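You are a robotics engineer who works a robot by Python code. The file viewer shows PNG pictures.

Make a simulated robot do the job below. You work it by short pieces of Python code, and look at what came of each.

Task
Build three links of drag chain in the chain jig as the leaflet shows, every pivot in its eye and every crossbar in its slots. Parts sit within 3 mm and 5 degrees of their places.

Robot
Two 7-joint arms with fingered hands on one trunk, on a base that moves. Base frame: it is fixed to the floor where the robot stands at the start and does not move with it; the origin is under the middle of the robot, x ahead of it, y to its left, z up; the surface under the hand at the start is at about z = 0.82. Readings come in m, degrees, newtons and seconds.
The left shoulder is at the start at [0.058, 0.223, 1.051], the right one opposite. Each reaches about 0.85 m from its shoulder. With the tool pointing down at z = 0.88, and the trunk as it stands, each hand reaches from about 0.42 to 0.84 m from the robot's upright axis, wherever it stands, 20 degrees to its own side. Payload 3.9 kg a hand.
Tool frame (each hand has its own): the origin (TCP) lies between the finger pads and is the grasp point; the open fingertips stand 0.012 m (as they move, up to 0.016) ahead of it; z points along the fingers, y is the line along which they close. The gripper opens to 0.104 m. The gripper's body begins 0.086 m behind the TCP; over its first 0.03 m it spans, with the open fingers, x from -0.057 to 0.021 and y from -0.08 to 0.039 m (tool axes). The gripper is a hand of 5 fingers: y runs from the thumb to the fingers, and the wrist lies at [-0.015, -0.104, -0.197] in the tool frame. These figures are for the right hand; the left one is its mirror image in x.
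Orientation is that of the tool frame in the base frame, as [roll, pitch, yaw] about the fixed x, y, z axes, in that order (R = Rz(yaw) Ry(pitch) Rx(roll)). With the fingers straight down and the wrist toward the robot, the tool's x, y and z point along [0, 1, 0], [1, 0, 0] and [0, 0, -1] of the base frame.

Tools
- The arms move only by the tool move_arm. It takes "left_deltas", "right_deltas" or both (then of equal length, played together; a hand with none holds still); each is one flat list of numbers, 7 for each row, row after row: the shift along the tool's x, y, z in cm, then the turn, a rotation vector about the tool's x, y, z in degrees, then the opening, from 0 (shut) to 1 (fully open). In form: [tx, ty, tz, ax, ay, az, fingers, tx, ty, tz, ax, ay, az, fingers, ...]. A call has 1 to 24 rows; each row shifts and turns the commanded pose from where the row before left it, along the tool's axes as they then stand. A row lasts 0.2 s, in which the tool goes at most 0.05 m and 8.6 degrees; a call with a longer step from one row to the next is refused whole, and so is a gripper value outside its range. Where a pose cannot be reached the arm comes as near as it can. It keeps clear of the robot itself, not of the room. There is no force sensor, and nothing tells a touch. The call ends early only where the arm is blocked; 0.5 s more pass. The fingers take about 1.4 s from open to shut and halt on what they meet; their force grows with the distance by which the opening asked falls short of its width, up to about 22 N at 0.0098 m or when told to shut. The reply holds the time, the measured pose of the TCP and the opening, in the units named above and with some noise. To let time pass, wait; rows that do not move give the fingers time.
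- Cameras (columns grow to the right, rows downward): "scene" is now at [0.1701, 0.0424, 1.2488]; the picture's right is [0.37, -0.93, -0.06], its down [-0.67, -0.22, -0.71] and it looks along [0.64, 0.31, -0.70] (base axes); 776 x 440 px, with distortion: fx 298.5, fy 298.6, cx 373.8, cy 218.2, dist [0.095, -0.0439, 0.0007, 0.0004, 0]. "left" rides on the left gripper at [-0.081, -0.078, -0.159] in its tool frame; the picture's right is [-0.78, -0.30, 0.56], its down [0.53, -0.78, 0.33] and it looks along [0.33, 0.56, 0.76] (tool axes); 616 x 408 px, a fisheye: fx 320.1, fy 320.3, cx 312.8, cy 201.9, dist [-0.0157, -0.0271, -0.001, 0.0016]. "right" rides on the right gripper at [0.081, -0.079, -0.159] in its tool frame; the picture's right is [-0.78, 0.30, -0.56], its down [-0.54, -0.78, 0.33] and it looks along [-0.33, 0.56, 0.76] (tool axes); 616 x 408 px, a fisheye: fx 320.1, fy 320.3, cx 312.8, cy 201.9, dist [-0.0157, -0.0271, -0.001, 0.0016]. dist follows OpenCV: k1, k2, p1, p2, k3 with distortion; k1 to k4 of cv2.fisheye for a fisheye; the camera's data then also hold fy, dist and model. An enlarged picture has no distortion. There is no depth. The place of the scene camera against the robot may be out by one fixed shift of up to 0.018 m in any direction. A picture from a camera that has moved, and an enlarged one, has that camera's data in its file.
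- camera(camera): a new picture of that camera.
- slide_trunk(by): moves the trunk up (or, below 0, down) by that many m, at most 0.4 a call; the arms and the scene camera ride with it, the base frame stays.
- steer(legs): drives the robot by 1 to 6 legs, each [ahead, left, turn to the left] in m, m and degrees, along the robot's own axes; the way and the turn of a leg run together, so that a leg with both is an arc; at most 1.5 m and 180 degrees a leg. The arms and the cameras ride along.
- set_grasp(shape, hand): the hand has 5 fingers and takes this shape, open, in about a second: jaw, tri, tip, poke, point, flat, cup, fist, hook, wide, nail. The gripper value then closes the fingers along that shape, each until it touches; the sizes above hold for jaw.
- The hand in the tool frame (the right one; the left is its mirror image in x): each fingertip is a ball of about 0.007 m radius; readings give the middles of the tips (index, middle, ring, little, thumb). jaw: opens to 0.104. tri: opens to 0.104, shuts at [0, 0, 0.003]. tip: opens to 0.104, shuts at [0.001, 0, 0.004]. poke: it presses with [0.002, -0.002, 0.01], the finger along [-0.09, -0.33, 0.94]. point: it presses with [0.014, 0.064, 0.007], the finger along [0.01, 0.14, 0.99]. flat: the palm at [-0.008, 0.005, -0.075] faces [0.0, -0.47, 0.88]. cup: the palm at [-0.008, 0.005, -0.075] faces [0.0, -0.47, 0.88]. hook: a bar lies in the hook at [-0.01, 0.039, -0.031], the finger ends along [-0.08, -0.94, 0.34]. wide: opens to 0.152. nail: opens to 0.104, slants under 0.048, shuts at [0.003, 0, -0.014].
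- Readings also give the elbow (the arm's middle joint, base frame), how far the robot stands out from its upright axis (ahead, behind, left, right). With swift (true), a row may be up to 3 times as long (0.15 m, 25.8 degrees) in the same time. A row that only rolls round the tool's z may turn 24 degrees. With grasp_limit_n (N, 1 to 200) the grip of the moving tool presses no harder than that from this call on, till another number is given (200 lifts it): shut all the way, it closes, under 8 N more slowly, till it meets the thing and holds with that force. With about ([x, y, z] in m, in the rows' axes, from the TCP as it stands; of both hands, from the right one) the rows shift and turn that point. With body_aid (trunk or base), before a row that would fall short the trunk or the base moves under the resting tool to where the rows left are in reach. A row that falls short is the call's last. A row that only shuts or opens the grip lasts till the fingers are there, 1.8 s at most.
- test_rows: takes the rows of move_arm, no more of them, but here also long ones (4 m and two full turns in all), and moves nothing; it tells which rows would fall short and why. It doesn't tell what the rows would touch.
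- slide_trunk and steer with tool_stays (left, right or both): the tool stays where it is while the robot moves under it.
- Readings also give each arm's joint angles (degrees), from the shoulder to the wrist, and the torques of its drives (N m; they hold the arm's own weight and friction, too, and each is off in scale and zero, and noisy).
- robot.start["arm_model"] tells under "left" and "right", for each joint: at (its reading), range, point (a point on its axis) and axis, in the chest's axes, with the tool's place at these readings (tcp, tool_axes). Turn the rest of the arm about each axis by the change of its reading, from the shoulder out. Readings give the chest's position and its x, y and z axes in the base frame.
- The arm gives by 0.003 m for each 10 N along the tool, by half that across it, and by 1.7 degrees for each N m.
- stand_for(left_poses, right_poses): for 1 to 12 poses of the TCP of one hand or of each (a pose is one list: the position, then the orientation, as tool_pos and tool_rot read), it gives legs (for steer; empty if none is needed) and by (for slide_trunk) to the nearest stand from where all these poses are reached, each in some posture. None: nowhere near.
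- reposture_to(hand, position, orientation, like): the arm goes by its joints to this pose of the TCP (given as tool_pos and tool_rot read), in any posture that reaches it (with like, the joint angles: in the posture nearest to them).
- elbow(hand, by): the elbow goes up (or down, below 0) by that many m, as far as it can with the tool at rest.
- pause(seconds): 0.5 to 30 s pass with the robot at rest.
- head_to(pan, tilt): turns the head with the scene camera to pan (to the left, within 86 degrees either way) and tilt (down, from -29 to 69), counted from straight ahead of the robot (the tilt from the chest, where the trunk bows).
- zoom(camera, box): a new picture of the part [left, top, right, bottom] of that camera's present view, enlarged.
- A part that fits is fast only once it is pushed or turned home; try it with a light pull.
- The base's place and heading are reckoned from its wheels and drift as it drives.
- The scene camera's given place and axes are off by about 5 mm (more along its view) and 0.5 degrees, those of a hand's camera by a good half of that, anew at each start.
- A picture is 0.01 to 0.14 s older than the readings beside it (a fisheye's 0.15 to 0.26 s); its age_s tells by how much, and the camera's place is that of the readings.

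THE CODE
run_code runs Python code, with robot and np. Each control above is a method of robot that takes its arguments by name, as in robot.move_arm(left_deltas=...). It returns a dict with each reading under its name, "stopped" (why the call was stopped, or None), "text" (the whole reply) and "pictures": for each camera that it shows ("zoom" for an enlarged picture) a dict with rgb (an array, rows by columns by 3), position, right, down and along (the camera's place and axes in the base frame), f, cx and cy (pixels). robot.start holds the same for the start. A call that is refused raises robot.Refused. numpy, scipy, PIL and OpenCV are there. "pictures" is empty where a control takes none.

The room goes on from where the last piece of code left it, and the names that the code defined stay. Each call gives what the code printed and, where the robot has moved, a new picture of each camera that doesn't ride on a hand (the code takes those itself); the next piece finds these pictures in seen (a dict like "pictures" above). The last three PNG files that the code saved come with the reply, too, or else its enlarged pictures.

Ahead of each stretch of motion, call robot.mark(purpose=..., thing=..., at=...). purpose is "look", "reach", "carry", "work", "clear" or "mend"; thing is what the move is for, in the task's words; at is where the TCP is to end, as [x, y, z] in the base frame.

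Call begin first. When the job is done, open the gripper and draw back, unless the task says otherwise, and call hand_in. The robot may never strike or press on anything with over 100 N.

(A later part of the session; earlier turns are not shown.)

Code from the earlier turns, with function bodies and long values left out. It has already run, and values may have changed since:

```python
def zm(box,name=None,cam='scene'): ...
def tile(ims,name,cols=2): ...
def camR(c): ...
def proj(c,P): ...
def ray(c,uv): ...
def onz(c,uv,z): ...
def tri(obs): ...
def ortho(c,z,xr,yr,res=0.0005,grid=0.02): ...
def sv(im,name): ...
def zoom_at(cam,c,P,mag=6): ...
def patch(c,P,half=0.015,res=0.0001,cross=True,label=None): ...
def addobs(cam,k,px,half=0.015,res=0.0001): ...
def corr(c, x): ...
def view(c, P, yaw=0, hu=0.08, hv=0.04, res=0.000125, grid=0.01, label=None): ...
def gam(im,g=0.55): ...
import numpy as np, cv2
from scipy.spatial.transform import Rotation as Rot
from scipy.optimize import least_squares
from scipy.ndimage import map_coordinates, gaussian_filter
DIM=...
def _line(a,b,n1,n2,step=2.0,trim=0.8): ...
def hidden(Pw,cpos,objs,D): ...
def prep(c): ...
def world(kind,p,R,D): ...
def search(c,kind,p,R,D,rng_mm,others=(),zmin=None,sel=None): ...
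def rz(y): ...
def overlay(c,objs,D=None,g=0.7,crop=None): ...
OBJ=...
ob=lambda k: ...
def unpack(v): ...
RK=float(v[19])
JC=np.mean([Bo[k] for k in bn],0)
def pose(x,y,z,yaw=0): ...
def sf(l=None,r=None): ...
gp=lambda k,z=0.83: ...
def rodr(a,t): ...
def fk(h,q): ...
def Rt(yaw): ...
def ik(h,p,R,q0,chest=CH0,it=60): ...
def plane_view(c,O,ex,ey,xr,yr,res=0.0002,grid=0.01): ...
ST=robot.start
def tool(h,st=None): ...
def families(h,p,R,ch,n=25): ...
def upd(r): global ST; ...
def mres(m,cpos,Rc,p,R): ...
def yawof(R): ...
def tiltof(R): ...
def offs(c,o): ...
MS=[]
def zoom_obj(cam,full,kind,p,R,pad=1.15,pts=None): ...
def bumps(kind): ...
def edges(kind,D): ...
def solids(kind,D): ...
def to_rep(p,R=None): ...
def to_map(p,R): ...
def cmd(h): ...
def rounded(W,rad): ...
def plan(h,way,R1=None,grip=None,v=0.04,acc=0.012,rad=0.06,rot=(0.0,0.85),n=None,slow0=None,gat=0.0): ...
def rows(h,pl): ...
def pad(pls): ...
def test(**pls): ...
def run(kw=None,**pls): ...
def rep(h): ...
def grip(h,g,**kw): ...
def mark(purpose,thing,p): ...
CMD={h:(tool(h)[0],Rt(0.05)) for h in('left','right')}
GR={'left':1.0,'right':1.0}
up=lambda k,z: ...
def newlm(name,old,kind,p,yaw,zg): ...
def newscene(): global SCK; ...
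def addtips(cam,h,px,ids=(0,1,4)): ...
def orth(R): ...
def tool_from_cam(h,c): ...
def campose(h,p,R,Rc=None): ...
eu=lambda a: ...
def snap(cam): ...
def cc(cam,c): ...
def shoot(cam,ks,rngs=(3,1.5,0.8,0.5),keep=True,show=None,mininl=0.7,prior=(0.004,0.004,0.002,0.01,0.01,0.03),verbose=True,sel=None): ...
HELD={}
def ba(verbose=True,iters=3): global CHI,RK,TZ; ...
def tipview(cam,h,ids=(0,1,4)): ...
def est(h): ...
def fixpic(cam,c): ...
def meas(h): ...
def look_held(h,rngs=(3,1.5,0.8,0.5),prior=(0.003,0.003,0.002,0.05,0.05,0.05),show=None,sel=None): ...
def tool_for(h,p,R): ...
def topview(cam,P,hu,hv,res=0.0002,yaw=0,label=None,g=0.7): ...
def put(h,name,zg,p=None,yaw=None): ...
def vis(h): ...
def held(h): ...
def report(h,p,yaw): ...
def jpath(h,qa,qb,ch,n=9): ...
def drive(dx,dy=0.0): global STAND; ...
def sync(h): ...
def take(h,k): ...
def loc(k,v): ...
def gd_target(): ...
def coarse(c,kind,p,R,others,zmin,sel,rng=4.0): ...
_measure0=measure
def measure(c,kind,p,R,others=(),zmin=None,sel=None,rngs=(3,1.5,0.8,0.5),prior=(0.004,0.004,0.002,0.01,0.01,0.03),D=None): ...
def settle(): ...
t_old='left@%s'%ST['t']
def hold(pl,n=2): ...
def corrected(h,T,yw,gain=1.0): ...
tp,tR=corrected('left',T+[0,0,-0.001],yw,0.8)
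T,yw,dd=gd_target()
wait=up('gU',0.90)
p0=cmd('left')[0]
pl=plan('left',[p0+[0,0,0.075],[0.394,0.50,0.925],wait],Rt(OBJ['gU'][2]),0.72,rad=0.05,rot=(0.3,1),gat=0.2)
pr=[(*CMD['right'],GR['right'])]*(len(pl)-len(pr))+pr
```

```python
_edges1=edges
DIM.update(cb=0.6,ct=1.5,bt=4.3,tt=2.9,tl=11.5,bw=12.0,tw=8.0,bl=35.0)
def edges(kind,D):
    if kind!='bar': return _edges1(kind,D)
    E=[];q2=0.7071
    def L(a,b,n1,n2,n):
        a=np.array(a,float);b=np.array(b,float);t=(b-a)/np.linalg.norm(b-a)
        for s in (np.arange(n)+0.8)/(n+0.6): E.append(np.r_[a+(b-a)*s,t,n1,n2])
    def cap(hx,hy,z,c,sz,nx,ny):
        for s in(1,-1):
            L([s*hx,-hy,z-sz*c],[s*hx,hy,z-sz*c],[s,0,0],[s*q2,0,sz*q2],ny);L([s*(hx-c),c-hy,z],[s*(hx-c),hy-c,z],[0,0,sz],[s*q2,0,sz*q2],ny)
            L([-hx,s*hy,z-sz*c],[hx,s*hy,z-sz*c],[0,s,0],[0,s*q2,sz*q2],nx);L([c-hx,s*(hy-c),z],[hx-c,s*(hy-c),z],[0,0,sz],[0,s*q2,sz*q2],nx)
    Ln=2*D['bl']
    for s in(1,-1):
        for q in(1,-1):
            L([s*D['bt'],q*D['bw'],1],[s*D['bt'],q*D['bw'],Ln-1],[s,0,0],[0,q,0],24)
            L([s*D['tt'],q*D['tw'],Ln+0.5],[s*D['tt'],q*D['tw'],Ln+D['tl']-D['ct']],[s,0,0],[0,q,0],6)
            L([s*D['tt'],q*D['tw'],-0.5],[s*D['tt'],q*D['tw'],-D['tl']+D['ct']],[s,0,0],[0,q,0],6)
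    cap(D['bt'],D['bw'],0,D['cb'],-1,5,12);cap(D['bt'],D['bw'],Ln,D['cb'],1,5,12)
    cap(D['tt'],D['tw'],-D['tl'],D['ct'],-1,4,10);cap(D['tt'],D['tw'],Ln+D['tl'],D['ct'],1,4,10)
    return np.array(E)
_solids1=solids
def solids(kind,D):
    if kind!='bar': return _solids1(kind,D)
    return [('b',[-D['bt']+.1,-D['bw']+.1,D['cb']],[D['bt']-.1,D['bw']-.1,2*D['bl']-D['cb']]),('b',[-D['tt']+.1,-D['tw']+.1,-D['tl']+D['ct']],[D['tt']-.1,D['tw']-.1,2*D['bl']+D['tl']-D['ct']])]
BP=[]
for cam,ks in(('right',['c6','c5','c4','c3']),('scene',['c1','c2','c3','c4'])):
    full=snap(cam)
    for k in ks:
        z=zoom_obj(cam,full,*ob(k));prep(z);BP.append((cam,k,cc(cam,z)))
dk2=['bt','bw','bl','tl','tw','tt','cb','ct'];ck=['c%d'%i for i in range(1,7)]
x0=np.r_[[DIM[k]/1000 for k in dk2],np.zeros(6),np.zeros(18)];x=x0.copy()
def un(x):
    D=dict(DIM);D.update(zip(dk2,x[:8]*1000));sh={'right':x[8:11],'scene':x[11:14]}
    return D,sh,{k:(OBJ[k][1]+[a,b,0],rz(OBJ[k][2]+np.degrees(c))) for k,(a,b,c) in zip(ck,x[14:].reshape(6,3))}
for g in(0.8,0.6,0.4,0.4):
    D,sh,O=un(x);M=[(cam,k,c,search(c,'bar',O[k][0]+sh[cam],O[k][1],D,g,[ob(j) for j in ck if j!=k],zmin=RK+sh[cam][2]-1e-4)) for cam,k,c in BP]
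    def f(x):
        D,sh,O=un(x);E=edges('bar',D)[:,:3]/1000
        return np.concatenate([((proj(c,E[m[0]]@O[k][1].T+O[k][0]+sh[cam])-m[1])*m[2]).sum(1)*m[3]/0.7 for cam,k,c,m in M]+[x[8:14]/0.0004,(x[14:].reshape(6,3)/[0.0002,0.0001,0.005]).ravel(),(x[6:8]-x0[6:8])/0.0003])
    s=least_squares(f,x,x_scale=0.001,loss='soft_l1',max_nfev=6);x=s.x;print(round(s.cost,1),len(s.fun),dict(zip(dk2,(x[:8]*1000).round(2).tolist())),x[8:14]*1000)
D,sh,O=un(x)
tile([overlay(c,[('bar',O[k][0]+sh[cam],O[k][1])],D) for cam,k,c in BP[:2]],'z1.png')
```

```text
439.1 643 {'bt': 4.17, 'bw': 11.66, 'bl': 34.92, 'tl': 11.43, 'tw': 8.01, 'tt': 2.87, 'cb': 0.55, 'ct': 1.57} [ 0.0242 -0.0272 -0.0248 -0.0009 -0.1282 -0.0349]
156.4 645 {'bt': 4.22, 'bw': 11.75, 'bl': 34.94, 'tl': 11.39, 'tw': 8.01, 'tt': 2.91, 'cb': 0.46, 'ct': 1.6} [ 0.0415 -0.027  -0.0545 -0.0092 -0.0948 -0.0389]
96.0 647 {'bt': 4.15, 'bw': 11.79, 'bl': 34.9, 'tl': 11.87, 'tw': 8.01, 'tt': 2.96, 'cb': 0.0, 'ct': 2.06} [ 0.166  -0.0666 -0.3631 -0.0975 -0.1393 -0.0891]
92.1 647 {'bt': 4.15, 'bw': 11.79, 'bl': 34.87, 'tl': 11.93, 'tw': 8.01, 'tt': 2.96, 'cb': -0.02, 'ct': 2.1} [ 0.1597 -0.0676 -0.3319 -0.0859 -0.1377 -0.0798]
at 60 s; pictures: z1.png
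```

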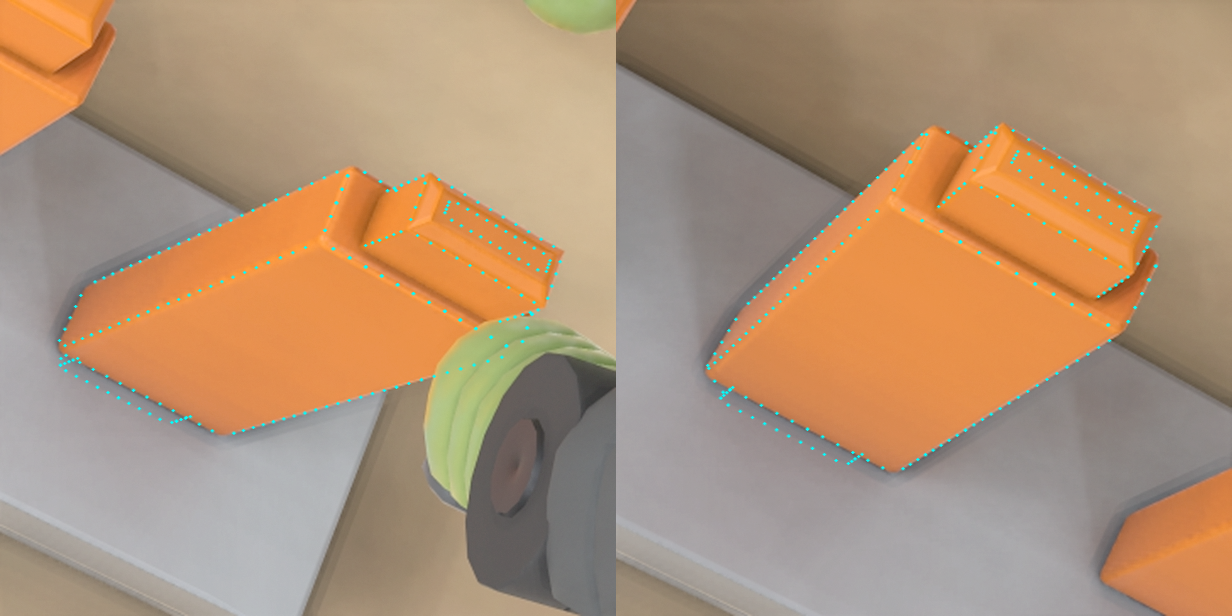

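```python
DIM.update(cb=0.5,ct=1.6,bt=4.5,tt=3.0,tl=11.5,bw=12.0,tw=8.0,bl=35.0)
def edges(kind,D):
    if kind!='bar': return _edges1(kind,D)
    E=[];q2=0.7071
    def L(a,b,n1,n2,n):
        a=np.array(a,float);b=np.array(b,float);t=(b-a)/np.linalg.norm(b-a)
        for s in (np.arange(n)+0.8)/(n+0.6): E.append(np.r_[a+(b-a)*s,t,n1,n2])
    def cap(hx,hy,z,c,sz,nx,ny):
        for s in(1,-1):
            L([s*hx,c-hy,z-sz*c],[s*hx,hy-c,z-sz*c],[s,0,0],[s*q2,0,sz*q2],ny);L([s*(hx-c),c-hy,z],[s*(hx-c),hy-c,z],[0,0,sz],[s*q2,0,sz*q2],ny)
            L([c-hx,s*hy,z-sz*c],[hx-c,s*hy,z-sz*c],[0,s,0],[0,s*q2,sz*q2],nx);L([c-hx,s*(hy-c),z],[hx-c,s*(hy-c),z],[0,0,sz],[0,s*q2,sz*q2],nx)
    Ln=2*D['bl'];c=D['cb']
    for s in(1,-1):
        for q in(1,-1):
            L([s*D['bt'],q*(D['bw']-c),1],[s*D['bt'],q*(D['bw']-c),Ln-1],[s,0,0],[s*q2,q*q2,0],24)
            L([s*(D['bt']-c),q*D['bw'],1],[s*(D['bt']-c),q*D['bw'],Ln-1],[0,q,0],[s*q2,q*q2,0],24)
            L([s*D['tt'],q*D['tw'],Ln+0.5],[s*D['tt'],q*D['tw'],Ln+D['tl']-D['ct']],[s,0,0],[0,q,0],6)
            L([s*D['tt'],q*D['tw'],-0.5],[s*D['tt'],q*D['tw'],-D['tl']+D['ct']],[s,0,0],[0,q,0],6)
    cap(D['bt'],D['bw'],0,c,-1,5,12);cap(D['bt'],D['bw'],Ln,c,1,5,12)
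    cap(D['tt'],D['tw'],-D['tl'],D['ct'],-1,3,10);cap(D['tt'],D['tw'],Ln+D['tl'],D['ct'],1,3,10)
    return np.array(E)
def solids(kind,D):
    if kind!='bar': return _solids1(kind,D)
    return [('b',[-D['bt']+.35,-D['bw']+.35,D['cb']],[D['bt']-.35,D['bw']-.35,2*D['bl']-D['cb']]),('b',[-D['tt']+.1,-D['tw']+.1,-D['tl']+D['ct']],[D['tt']-.1,D['tw']-.1,2*D['bl']+D['tl']-D['ct']])]
x0=np.r_[[DIM[k]/1000 for k in dk2],np.zeros(6),np.zeros(18)];x=x0.copy()
for g in(0.6,0.4,0.3,0.3):
    D,sh,O=un(x);M=[(cam,k,c,search(c,'bar',O[k][0]+sh[cam],O[k][1],D,g,[ob(j) for j in ck if j!=k],zmin=RK+sh[cam][2]-1e-4)) for cam,k,c in BP]
    s=least_squares(f,x,x_scale=0.001,loss='soft_l1',max_nfev=6);x=s.x;print(round(s.cost,1),len(s.fun),dict(zip(dk2,(x[:8]*1000).round(2).tolist())),x[8:14]*1000)
D,sh,O=un(x)
tile([overlay(c,[('bar',O[k][0]+sh[cam],O[k][1])],D) for cam,k,c in BP[1:3]],'z1.png')
```

```text
397.0 611 {'bt': 4.37, 'bw': 11.83, 'bl': 34.78, 'tl': 11.41, 'tw': 8.01, 'tt': 2.89, 'cb': 0.57, 'ct': 1.68} [ 0.1125 -0.0404 -0.0429 -0.008  -0.1097 -0.0442]
82.0 614 {'bt': 4.37, 'bw': 11.89, 'bl': 34.82, 'tl': 11.46, 'tw': 8.03, 'tt': 2.92, 'cb': 0.47, 'ct': 1.65} [ 0.0866 -0.0566 -0.0375  0.0703 -0.0787  0.0463]
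56.9 613 {'bt': 4.35, 'bw': 11.88, 'bl': 34.74, 'tl': 11.53, 'tw': 8.02, 'tt': 2.95, 'cb': 0.41, 'ct': 1.7} [ 0.0953 -0.047   0.0719  0.2832 -0.072   0.0313]
54.6 612 {'bt': 4.35, 'bw': 11.88, 'bl': 34.73, 'tl': 11.53, 'tw': 8.02, 'tt': 2.95, 'cb': 0.4, 'ct': 1.69} [ 0.0907 -0.0487  0.0613  0.2829 -0.074   0.036 ]
at 60 s; pictures: z1.png
```

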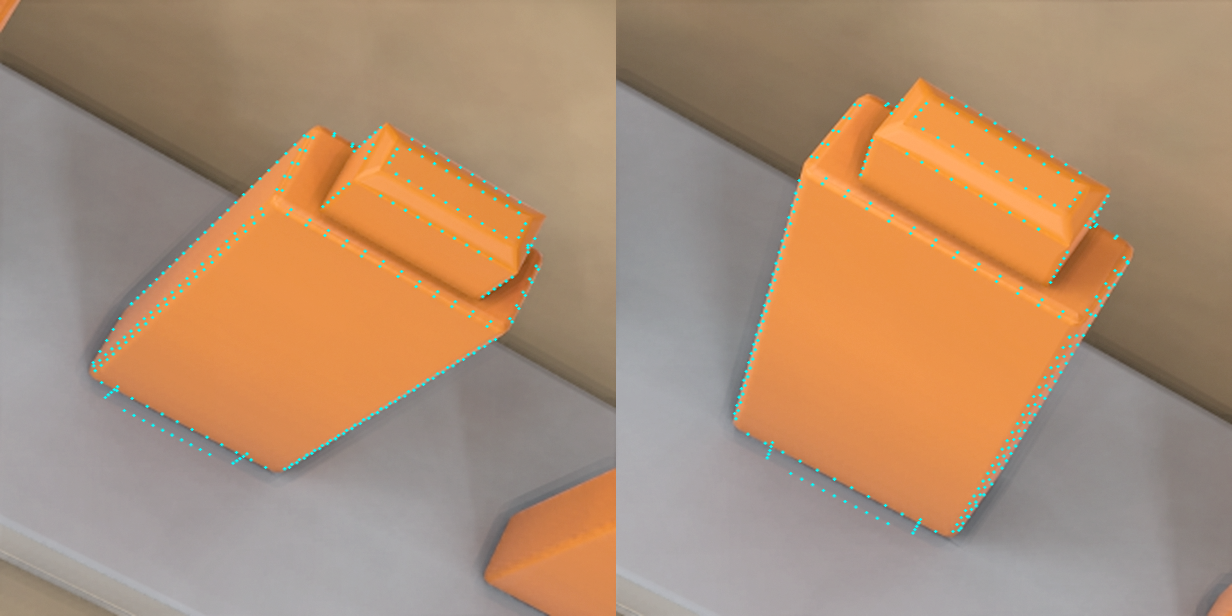

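```python
DIM.update({k:float(D[k]) for k in dk2})
o=shoot('right',['c6','c5','c4','c3'],verbose=False);o=shoot('scene',['c1','c2','c3','c4'],verbose=False);ba()
def sync(h,g=0.7):
    p,R=to_rep(*vis(h));Q=CMD[h][1];CMD[h]=(p,Rot.from_rotvec(Rot.from_matrix(R@Q.T).as_rotvec()*g).as_matrix()@Q)
sync('right');sync('left')
BZ=0.061
tp=up('c6',RK+BZ)
mark('reach','first crossbar',tp)
r=run(right=hold(plan('right',[tp],Rt(0.2),v=0.015,acc=0.007),1))
o=shoot('right',['c6','c5','c4'],show='z1.png');ba(False);take('right','c6');print((HELD['right'][1]*1000).round(2))
```

```text
chi2 med/max 1.8 24.4 [('left@54.4', 'c3', 24)] TZ 0.8205 RK 0.8366 off 3 [ 1.36 -3.82] -0.241
  cal {'left': ([-2.3, 0.2, -1.7], [0.14, -0.31, 0.07]), 'right': ([0.5, 1.4, -2.3], [0.15, -0.2, 0.2])}
right t 61.3 at [0.5647 0.0771 0.8973] err mm [ 0.1  0.1 -0.5] deg [-0.2   0.1   0.26] gap 0.0273 q [ 106   34  -91   94 -117   74 -116]
   tips [[8.4, 20.7, 3.7], [-9.0, 20.3, 4.0], [0.3, -20.8, 3.4]] tq [17.73, 0.75, 6.46, -0.38, -0.68, -0.43, -0.04]
right c6 n 87 inl 0.94 d [ 0.5  1.  -1.3] dyaw 0.17 [ 0.14 -0.16] 
right c5 n 89 inl 1.00 d [ 0.4  1.1 -1. ] dyaw -0.18 [ 0.   -0.06] 
right c4 n 63 inl 1.00 d [ 0.2  0.9 -0.7] dyaw -0.22 [0.06 0.02] 
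[ 1.13  0.48 61.73]
at 61 s; pictures: scene, z1.png
```

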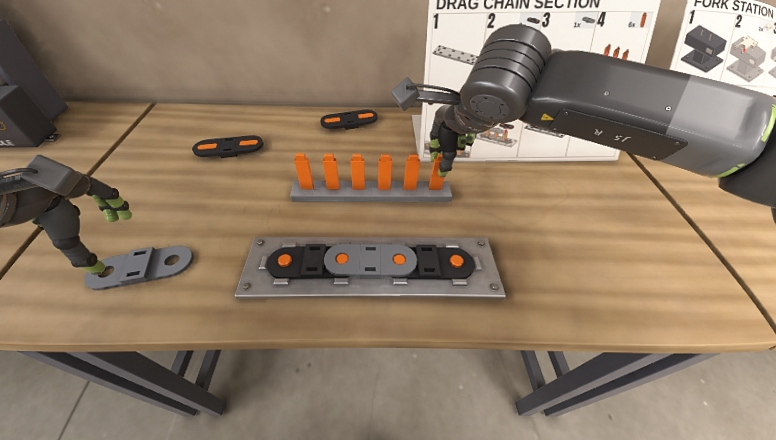

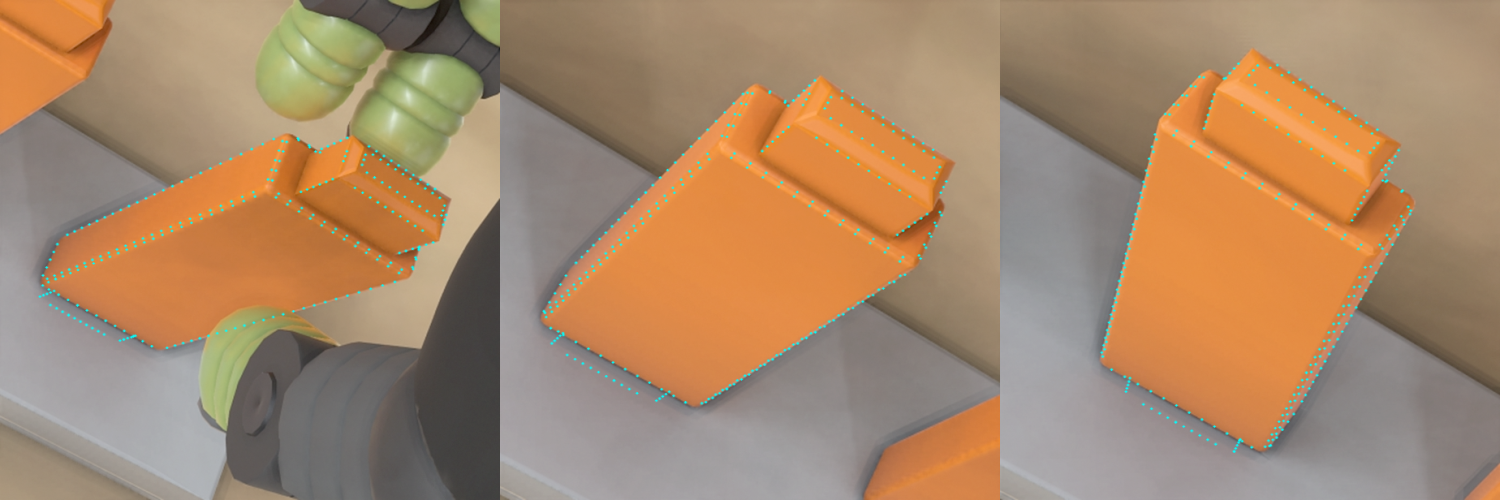

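```python
p0,R0_=cmd('right');d=np.array([0.0004,0.0013,0])
pl=plan('right',[p0+d],grip=0.18,n=1);pl+=[(pl[-1][0],pl[-1][1],0.0)]
HELD['right'][1]=HELD['right'][1]-R0_.T@d
r=run(right=hold(pl,1))
selb=lambda E,P:E[:,2]>-0.1
a=look_held('right',sel=selb,prior=(0.002,0.002,0.0005,0.03,0.03,0.05));sv(a,'z1.png')
```

```text
right t 63.2 at [0.5651 0.0777 0.8977] err mm [ 0.3 -1.   0.2] deg [-0.3   0.1   0.26] gap 0.0036 q [ 106   34  -91   94 -117   74 -116]
   tips [[8.7, 7.8, 4.3], [-6.5, 7.8, 3.3], [0.8, -11.4, 2.9]] tq [17.9, 0.19, 6.84, 0.41, -0.43, -0.37, 0.0]
right held bar n 69 inl 0.93 in tool mm [ 0.61  0.16 61.14] rot (base axes at yaw 0) [ 1.   -0.7  -2.82]
at 63 s; pictures: scene, z1.png
```

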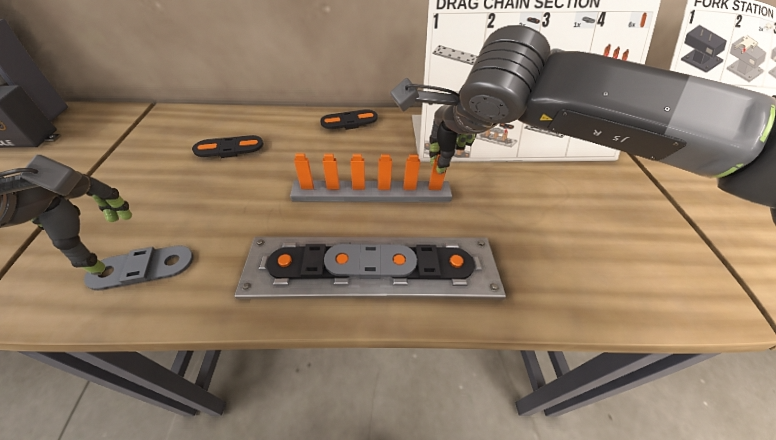

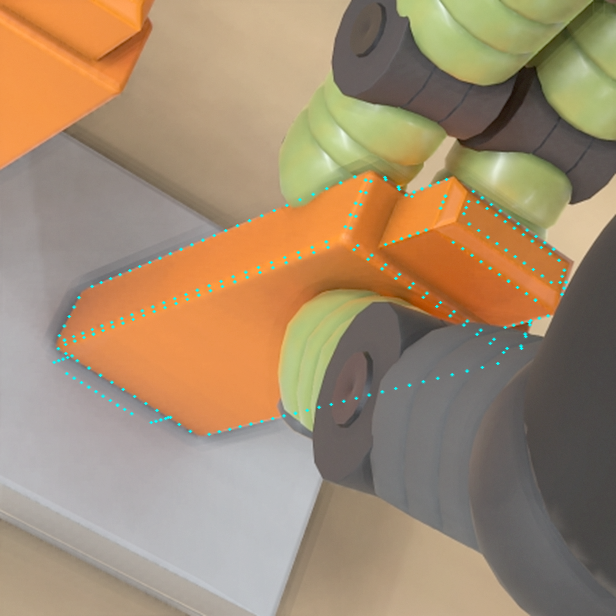

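```python
def slot(k,s): return loc(k,[s*DIM['S'],0,DIM['H']]),OBJ[k][2]
def look2(h,cams_=('scene',),rngs=(6,3,1.5,0.8,0.5),show='z1.png',zmin=None,pz=0.0015):
    """held part from the own camera and from others, joined; needs a solved picture of each"""
    kind=HELD[h][0];full=snap(h);z=zoom_obj(h,full,*held(h),pad=1.35);prep(z);c=cc(h,z);oth=[ob(j) for j in OBJ if OBJ[j][0][0]!='j' and np.linalg.norm(OBJ[j][1]-held(h)[1])<0.15]
    pr_=(0.003,0.003,pz,0.06,0.06,0.08);_,p,R=held(h);p00=p.copy()
    ms=[];cs=[]
    for tr in range(2):
        m=measure(c,kind,p,R,oth,zmin=zmin,rngs=rngs,prior=pr_);p,R=m['fit']
        if m['inl']>0.9: break
    ms.append(m);cs.append(c)
    for cam in cams_:
        z=zoom_obj(cam,snap(cam),kind,p,R,pad=1.3)
        if z is None: continue
        prep(z);c2=cc(cam,z);m=measure(c2,kind,p,R,oth,zmin=zmin,rngs=(2,),prior=(0.002,0.002,0.002,0.02,0.02,0.03))
        if m and m['inl']>0.65 and m['n']>30: ms.append(m)
        else: ms.append(None)
        cs.append(c2)
    def f(x):
        Q=Rot.from_rotvec(x[3:]).as_matrix()@R
        return np.concatenate([mres(m,c_['position'],camR(c_),p+x[:3],Q)*(1 if i==0 else 0.6) for i,(m,c_) in enumerate(zip(ms,cs)) if m]+[[(p[2]+x[2]-p00[2])/pz]])
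    s=least_squares(f,np.zeros(6),x_scale=0.001);p=p+s.x[:3];R=Rot.from_rotvec(s.x[3:]).as_matrix()@R
    q,Q=vis(h);HELD[h]=[kind,Q.T@(p-q),Q.T@R]
    print(h,'held',[(m['n'],round(m['inl'],2)) if m else None for m in ms],'chi %.1f'%(2*s.cost),'in tool mm',(HELD[h][1]*1000).round(2),'rot',np.degrees(Rot.from_matrix(Rt(0)@HELD[h][2]).as_rotvec()).round(2))
    if show: tile([overlay(c_,[(kind,p,R)]+oth) for c_ in cs],show,len(cs))
T,yw=slot('BR',-1)
p0=cmd('right')[0];tp=T+[0,0,0.0185+0.0612]
pr=plan('right',[np.r_[p0[:2],0.945],np.r_[tp[:2],0.945],tp],Rt(1.5),rad=[0.022,0.015],v=0.03,acc=0.009,slow0=(0.012,0.008),rot=(0.35,0.9));test(right=pr)
mark('carry','first crossbar, to the near slot of the right link',tp)
r=run(right=hold(pr,2))
newscene();o=shoot('scene',['GD','BL','sL','sR','c1','c2'],verbose=False);o=shoot('right',['GD','BR','c5','c4']);ba(False)
look2('right');report('right',*slot('BR',-1))
```

```text
{'right': 12} every row is in reach
right fingertips at the last pose, as now bent (base frame): [[0.383, 0.123, 0.922], [0.382, 0.106, 0.922], [0.369, 0.089, 0.984], [0.368, 0.078, 0.991], [0.364, 0.114, 0.923]]
right t 66.3 at [0.3747 0.1104 0.9266] err mm [-0.9 -2.4  1. ] deg [-0.3  -0.11  0.25] gap 0.0041 q [ 113   38  -89  132 -112   91  -88]
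   tips [[7.1, 8.7, 4.4], [-10.7, 6.3, 4.1], [-0.4, -9.8, 1.7]] tq [13.71, 0.17, 5.25, -1.38, -0.69, 0.01, -0.09]
right GD n 221 inl 0.89 d [ 0.5  1.3 -0.3] dyaw -0.06 [-0.01  0.06] 
right BR n 142 inl 0.85 d [ 0.3  0.8 -0. ] dyaw 0.06 [ 0.77 -0.27] 
right c5 n 86 inl 1.00 d [ 1.   1.  -0.4] dyaw -0.37 [0.06 0.  ] 
right c4 n 51 inl 1.00 d [ 0.9  1.1 -0.2] dyaw 0.07 [-0.11  0.11] 
right held [(58, 0.83), (79, 0.91)] chi 23.2 in tool mm [ 1.82 -2.64 61.24] rot [ -0.22  -0.85 -10.39]
held - target mm [-3.33 -0.69 18.71] dyaw -8.78 tilt [-0.95  0.53] | vis-cmd [-0.7 -2.   0.2]
at 66 s; pictures: scene, z1.png
```

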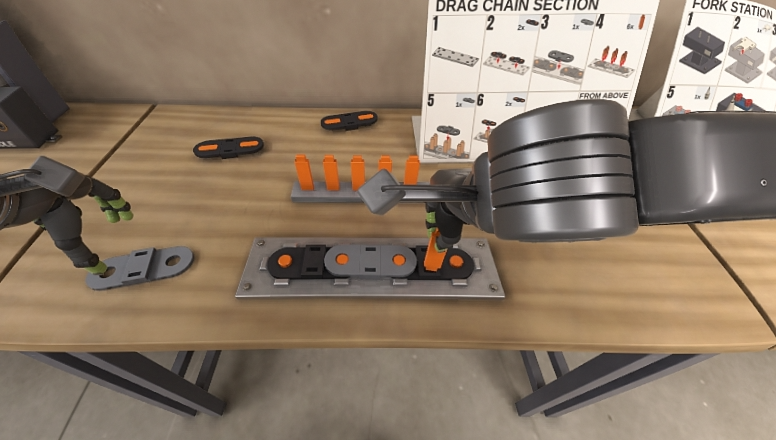

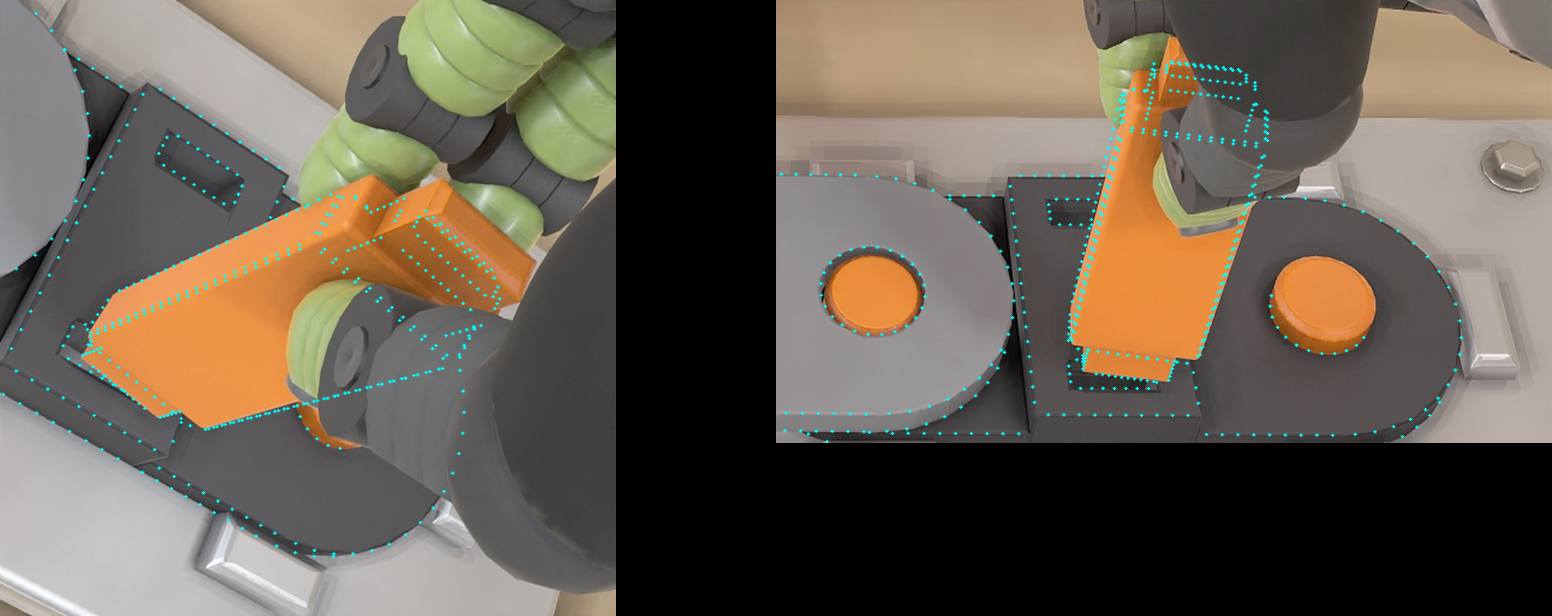

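```python
def orange(c):
    if '_o' not in c:
        a=c['rgb'].astype(float)+4;c['_o']=gaussian_filter(np.clip(((a[...,0]-a[...,2])/a[...,0]-0.55)/0.2,0,1)*(a[...,0]>1.45*a[...,1]),1.5).astype(np.float32)
    return c['_o']
def barsearch(cs,p,R,piv,zmin=None,ang=(8,8,14),tr=(0.003,0.003,0.002),n=6000,seed=0):
    """random search on the orange outline; piv = grip point"""
    rg=np.random.default_rng(seed);E=edges('bar',DIM);best=np.zeros(6);sc0=np.r_[tr,np.radians(ang)]
    pre=[]
    for c in cs:
        P,T,N1,N2=world('bar',p,R,DIM);V=c['position']-P;V/=np.linalg.norm(V,axis=1)[:,None];f1=(N1*V).sum(1);f2=(N2*V).sum(1)
        ok=(f1*f2<0)&~hidden(P,c['position'],[('bar',p,R)],DIM)
        if zmin is not None: ok&=P[:,2]>zmin
        N=np.cross(T,V);N*=np.sign((N*(N1+N2)).sum(1))[:,None];N/=np.linalg.norm(N,axis=1)[:,None];pre.append((c,P[ok]-piv,N[ok]))
    for sc,w in((1,0.0018),(0.4,0.001),(0.15,0.0005),(0.06,0.0003)):
        Xs=best+rg.uniform(-1,1,(n,6))*sc0*sc;Xs[0]=best;Rs=Rot.from_rotvec(Xs[:,3:]).as_matrix();S=np.zeros(n)
        for c,P,N in pre:
            o=orange(c);Q=np.einsum('nij,kj->nki',Rs,P)+piv+Xs[:,None,:3];v_=[]
            for s_ in(-1,1):
                uv=proj(c,(Q+s_*w*N).reshape(-1,3)).reshape(n,-1,2).astype(np.float32);v_.append(cv2.remap(o,uv[...,0],uv[...,1],cv2.INTER_LINEAR))
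            S+=(v_[0]-v_[1]).sum(1)
        k=np.argsort(-S)[:8];best=Xs[k].mean(0)
    Q=Rot.from_rotvec(best[3:]).as_matrix();return Q@(p-piv)+piv+best[:3],Q@R
def look2(h,cams_=('scene',),show='z1.png',zmin=None,pz=0.002,wide=1.0):
    kind,p,R=held(h);p00=p.copy();oth=[ob(j) for j in OBJ if OBJ[j][0][0]!='j' and np.linalg.norm(OBJ[j][1]-p)<0.15];cs=[]
    for cam in (h,)+tuple(cams_):
        z=zoom_obj(cam,snap(cam),kind,p,R,pad=1.35)
        if z is not None: prep(z);orange(z);cs.append(cc(cam,z))
    if kind=='bar': p,R=barsearch(cs,p,R,vis(h)[0],zmin,ang=np.array([6,6,10])*wide,tr=np.array([0.002,0.002,0.0015])*wide)
    for it in range(2):
        ms=[]
        for c in cs:
            m=(_measure0 if kind=='bar' or it else measure)(c,kind,p,R,oth,zmin=zmin,rngs=(1.0,0.6,0.4) if it==0 else (0.5,0.4),prior=(0.001,0.001,0.001,0.015,0.015,0.03))
            ms.append(m if m and m['inl']>0.6 and m['n']>30 else None)
        def f(x):
            Q=Rot.from_rotvec(x[3:]).as_matrix()@R
            return np.concatenate([mres(m,c_['position'],camR(c_),p+x[:3],Q)*(1 if i==0 else 0.6) for i,(m,c_) in enumerate(zip(ms,cs)) if m]+[[(p[2]+x[2]-p00[2])/pz],x/0.1])
        s=least_squares(f,np.zeros(6),x_scale=0.001);p=p+s.x[:3];R=Rot.from_rotvec(s.x[3:]).as_matrix()@R
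    q,Q=vis(h);HELD[h]=[kind,Q.T@(p-q),Q.T@R]
    print(h,'held',[(m['n'],round(m['inl'],2)) if m else None for m in ms],'chi %.1f'%(2*s.cost),'in tool mm',(HELD[h][1]*1000).round(2),'rot',np.degrees(Rot.from_matrix(Rt(0)@HELD[h][2]).as_rotvec()).round(2))
    if show: tile([overlay(c_,[(kind,p,R)]+oth) for c_ in cs],show,len(cs))
look2('right');report('right',*slot('BR',-1))
```

```text
right held [(68, 0.96), (79, 0.97)] chi 1.2 in tool mm [ 1.79 -2.51 60.24] rot [ 1.62  2.21 -8.77]
held - target mm [-3.2  -0.71 19.71] dyaw -7.14 tilt [ 2.01 -1.46] | vis-cmd [-0.7 -2.   0.2]
at 66 s; pictures: z1.png
```

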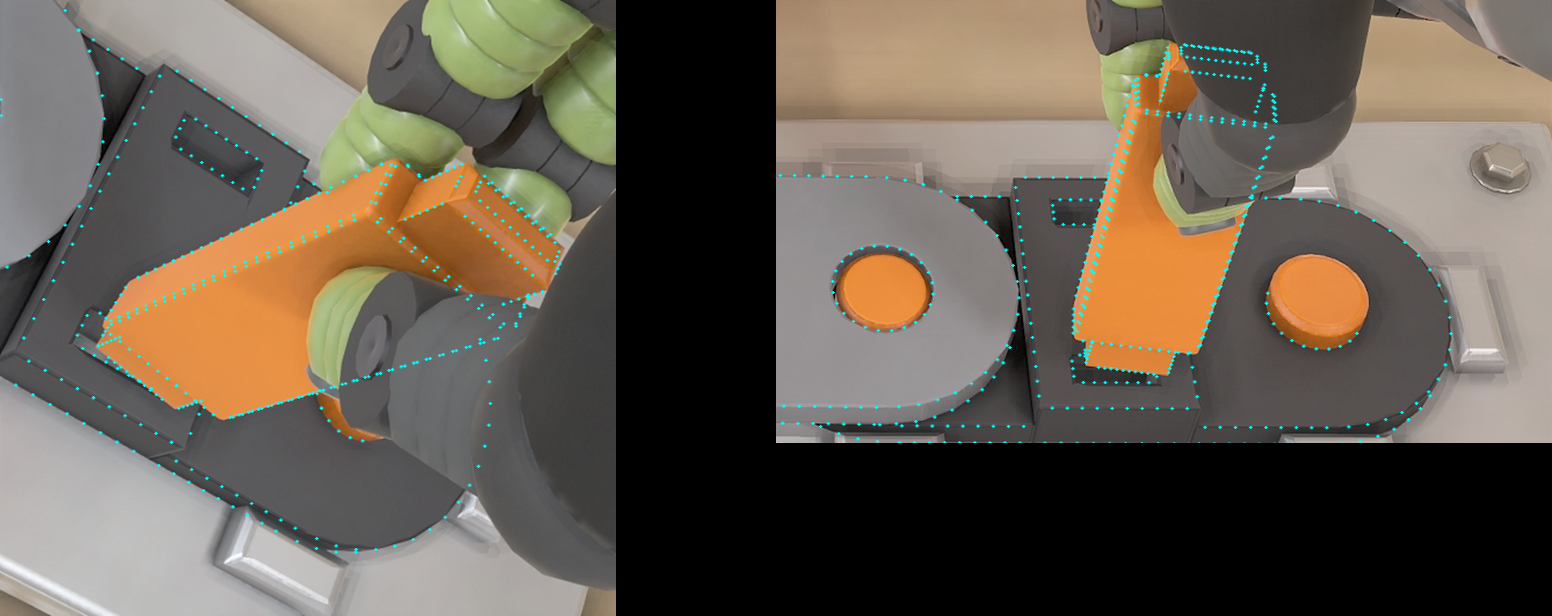

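```python
def tiprep(h,T,yw):
    kind,q,R=held(h);tip=q+R@[0,0,-DIM['tl']/1000];print('tab tip - slot mm',((tip-T)*1000).round(2),'dyaw %.2f'%(yawof(R)-yw),'tilt',tiltof(R),'| vis-cmd',((vis(h)[0]-cmd(h)[0])*1000).round(1));return tip-T
def see(h,marks,smarks,**kw):
    newscene();shoot('scene',smarks,verbose=False);shoot(h,marks,verbose=False);ba(False,2);look2(h,**kw)
T,yw=slot('BR',-1);tp,tR=corrected('right',T+[0,0,0.0142],yw)
mark('carry','first crossbar, to the near slot of the right link',tp)
r=run(right=hold(plan('right',[tp],tR,n=3,rot=(0,1)),2))
see('right',['GD','BR','c5','c4'],['GD','BL','sL','sR','c1','c2'],wide=0.6);tiprep('right',*slot('BR',-1))
```

```text
right t 67.4 at [0.3763 0.1129 0.9207] err mm [ 0.5 -1.8  0.1] deg [-0.26 -0.17  0.22] gap 0.0039 q [ 112   39  -90  133 -116   88  -94]
   tips [[7.0, 7.9, 2.8], [-10.7, 6.3, 4.1], [-1.3, -10.7, 3.1]] tq [13.34, 0.2, 5.65, -0.96, -0.77, -0.08, 0.02]
right held [(69, 0.88), (79, 0.96)] chi 0.6 in tool mm [ 1.65 -2.4  60.49] rot [ 2.16  1.47 -5.11]
tab tip - slot mm [0.87 0.26 1.97] dyaw 3.65 tilt [-0.65 -0.54] | vis-cmd [-0.1 -1.7 -0.3]
at 67 s; pictures: scene, z1.png
```

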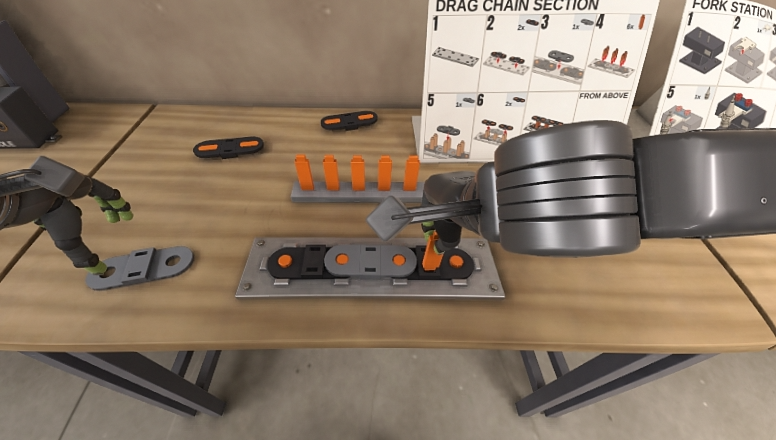

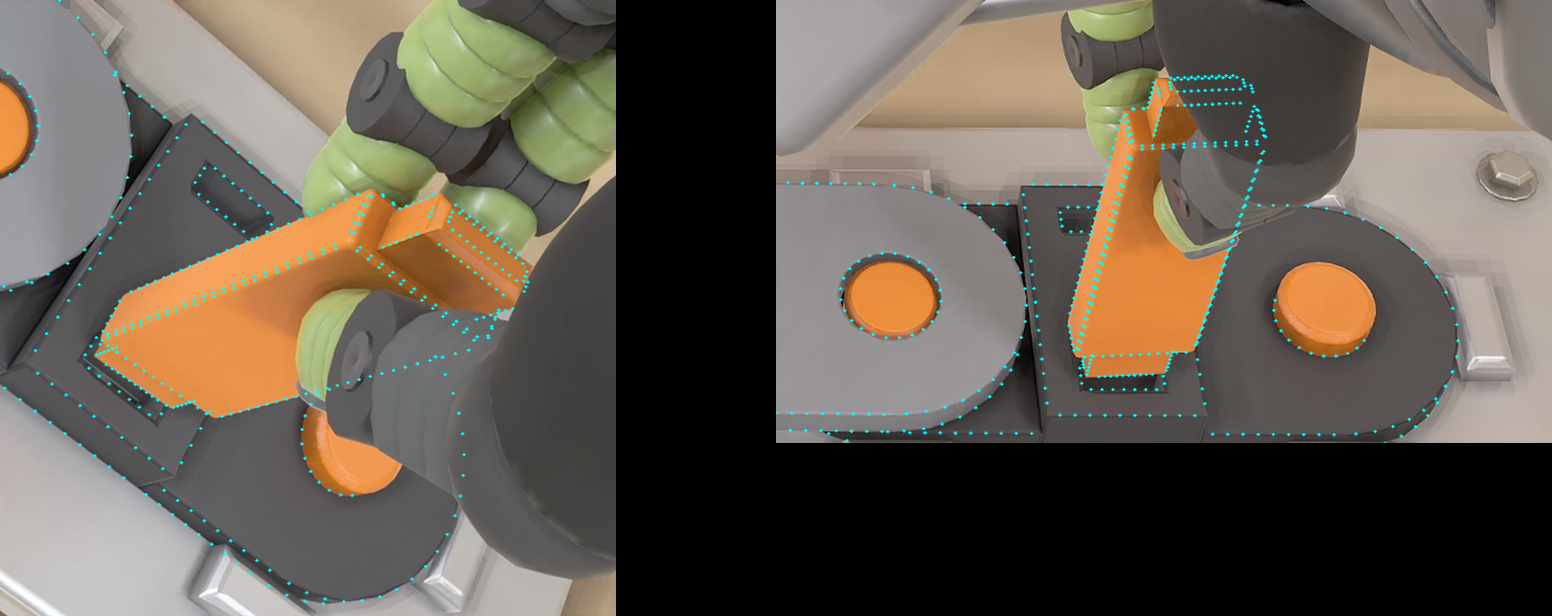

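```python
def insert(h,T,yw,depth,gain=0.7,v=0.003):
    kind,q,R=held(h);p,Rv=vis(h);pc,Rc=cmd(h);tip=q+R@[0,0,-DIM['tl']/1000]
    dR=Rot.from_rotvec(Rot.from_matrix(rz(yw)@R.T).as_rotvec()*gain).as_matrix()
    a=pc+(np.r_[T[:2],tip[2]-0.0008]-dR@(tip-p)-p);b=a.copy();b[2]=pc[2]+T[2]-depth-q[2]
    pl=plan(h,[a],dR@Rc,n=1,rot=(0,1));n=int(np.ceil((a[2]-b[2])/v))
    for i in range(1,n+1): pl.append((to_rep(a+(b-a)*i/n),pl[0][1],pl[0][2]))
    return pl,b
T,yw=slot('BR',-1);pl,tp=insert('right',T,yw,0.001)
mark('work','first crossbar, into the near slot of the right link',tp)
r=run(right=hold(pl,2))
see('right',['GD','BR','c5','c4'],['GD','BL','sL','sR','c1','c2'],wide=0.7,zmin=T[2]+0.0003,pz=0.006);report('right',*slot('BR',-1))
```

```text
right t 69.4 at [0.3777 0.1132 0.9172] err mm [ 1.9 -0.6 11.1] deg [ 0.4  -0.8   0.08] gap 0.0034 q [ 112   38  -90  133 -117   89  -91]
   tips [[8.3, 8.0, 3.0], [-7.2, 7.7, 4.6], [-3.0, -10.0, 1.5]] tq [7.16, -1.11, 0.72, 0.57, 1.17, -0.13, -0.19]
right held [(66, 0.89), (77, 0.96)] chi 0.4 in tool mm [ 0.78 -4.34 58.67] rot [2.94 3.51 5.39]
held - target mm [-0.69  0.5  10.87] dyaw 11.48 tilt [ 1.54 -1.11] | vis-cmd [ 0.7 -0.8  9.8]
at 69 s; pictures: scene, z1.png
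```

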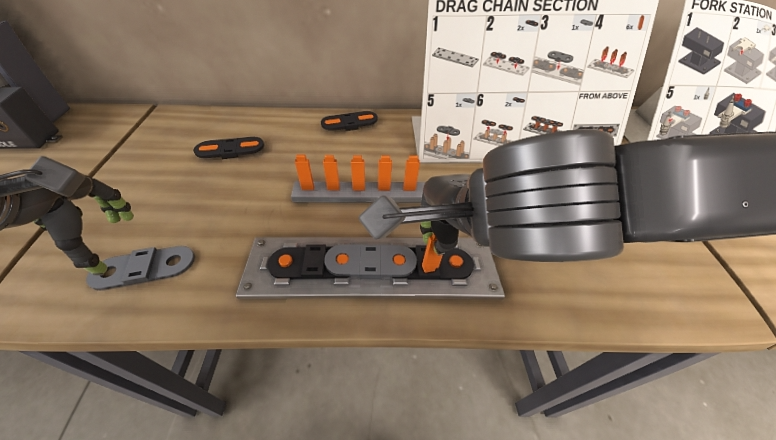

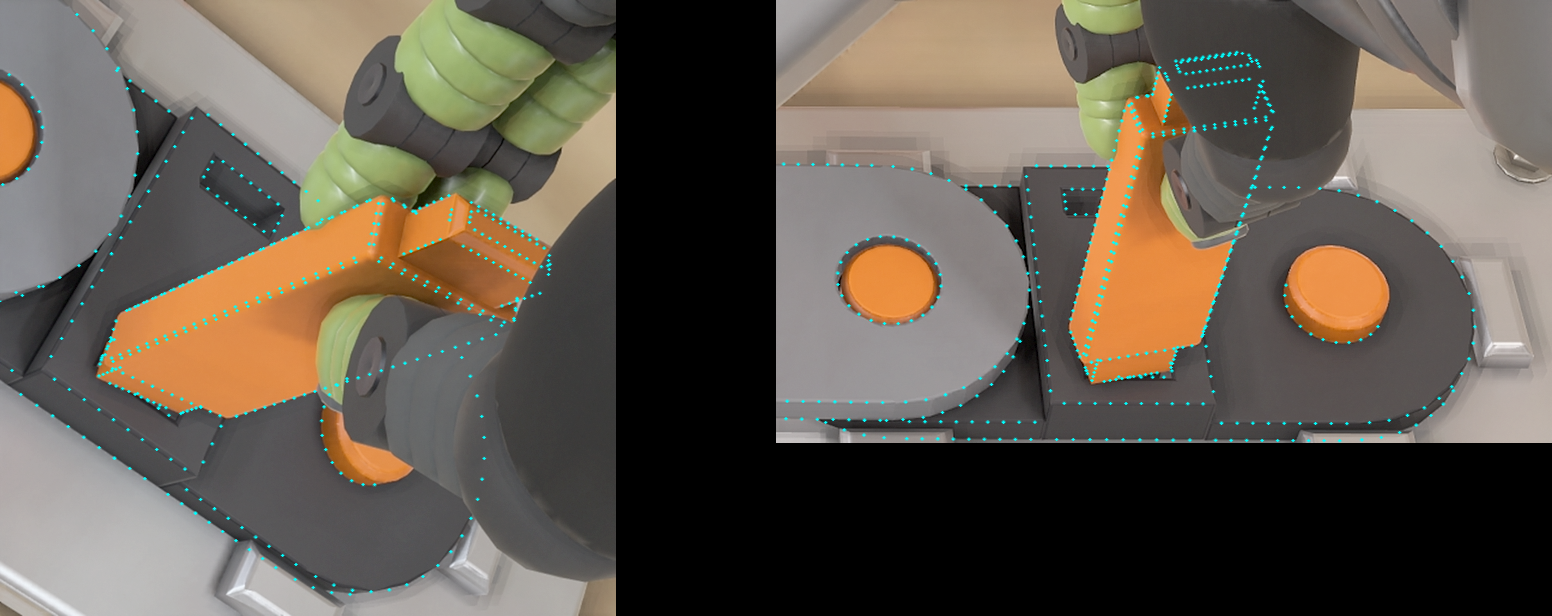

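```python
pc,Rc=cmd('right');a=pc+[0,0,0.0082]
pl=plan('right',[a],n=2)
pl+=[(pl[-1][0],to_rep(JC,rz(-k)@Rc)[1],0.0) for k in(3,6,9)]
mark('mend','first crossbar, caught on the edge of its slot',a)
r=run(right=hold(pl,2))
see('right',['GD','BR','c5','c4'],['GD','BL','sL','sR','c1','c2'],wide=1.0,zmin=T[2]+0.0003,pz=0.006);tiprep('right',*slot('BR',-1))
```

```text
right t 70.9 at [0.3759 0.1132 0.9142] err mm [ 0.7 -1.2 -0.3] deg [ 0.09 -0.44  0.27] gap 0.003 q [ 112   34  -90  132 -116   96  -82]
   tips [[9.1, 7.1, 2.8], [-11.0, 7.0, 3.8], [-2.5, -11.5, 3.2]] tq [13.5, 0.24, 5.11, -0.65, -0.73, 0.12, -0.07]
right held [(51, 0.94), (60, 0.97)] chi 9.7 in tool mm [ 0.52 -2.79 59.96] rot [2.42 1.69 1.47]
tab tip - slot mm [-0.14 -0.23 -2.38] dyaw -1.05 tilt [-0.12 -0.58] | vis-cmd [ 0.3 -1.2  1. ]
at 71 s; pictures: scene, z1.png
```

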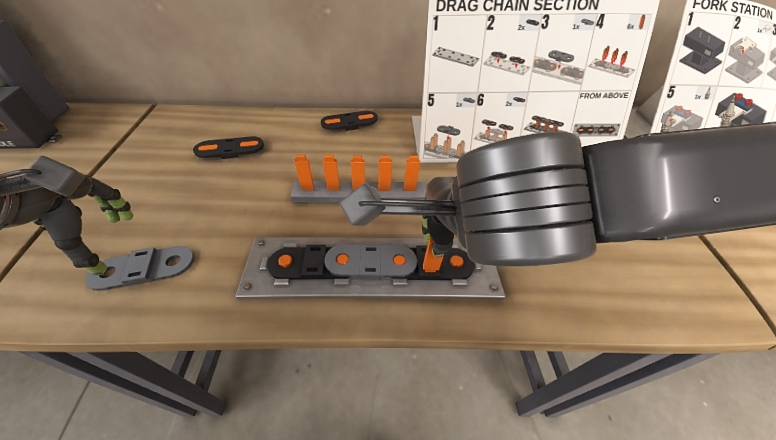

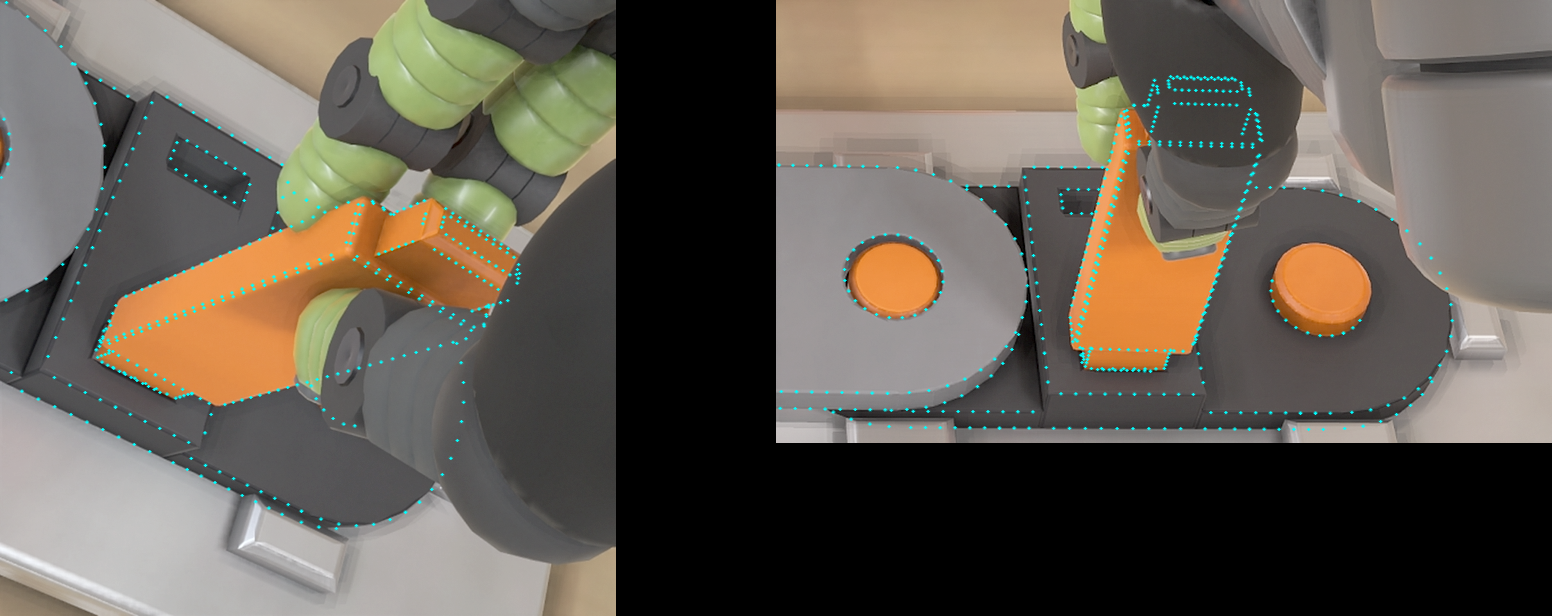

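```python
T,yw=slot('BR',-1);kind,q,R=held('right');pc,Rc=cmd('right')
tp=pc+[0,0.0003,-(q[2]-T[2])-0.0015]
mark('work','first crossbar, into the near slot of the right link',tp)
r=run(right=hold(plan('right',[tp],n=4),2))
see('right',['GD','BR','c5','c4'],['GD','BL','sL','sR','c1','c2'],wide=0.7,zmin=T[2]+0.0001,pz=0.006);report('right',*slot('BR',-1))
```

```text
right t 72.2 at [0.3764 0.1126 0.9069] err mm [ 0.8 -1.4  3.2] deg [ 0.09 -0.54  0.37] gap 0.0033 q [ 111   34  -92  132 -117   95  -82]
   tips [[9.1, 7.1, 2.8], [-11.0, 7.0, 3.8], [-1.2, -11.1, 2.5]] tq [12.39, -0.44, 4.11, -0.78, -0.1, 0.06, -0.15]
right held [None, (41, 0.93)] chi 0.0 in tool mm [ 0.18 -2.29 60.11] rot [1.71 1.05 1.71]
held - target mm [-0.02 -0.28 -0.41] dyaw -0.99 tilt [-0.89 -0.04] | vis-cmd [-0.1 -1.3  2.3]
at 72 s; pictures: scene, z1.png
```

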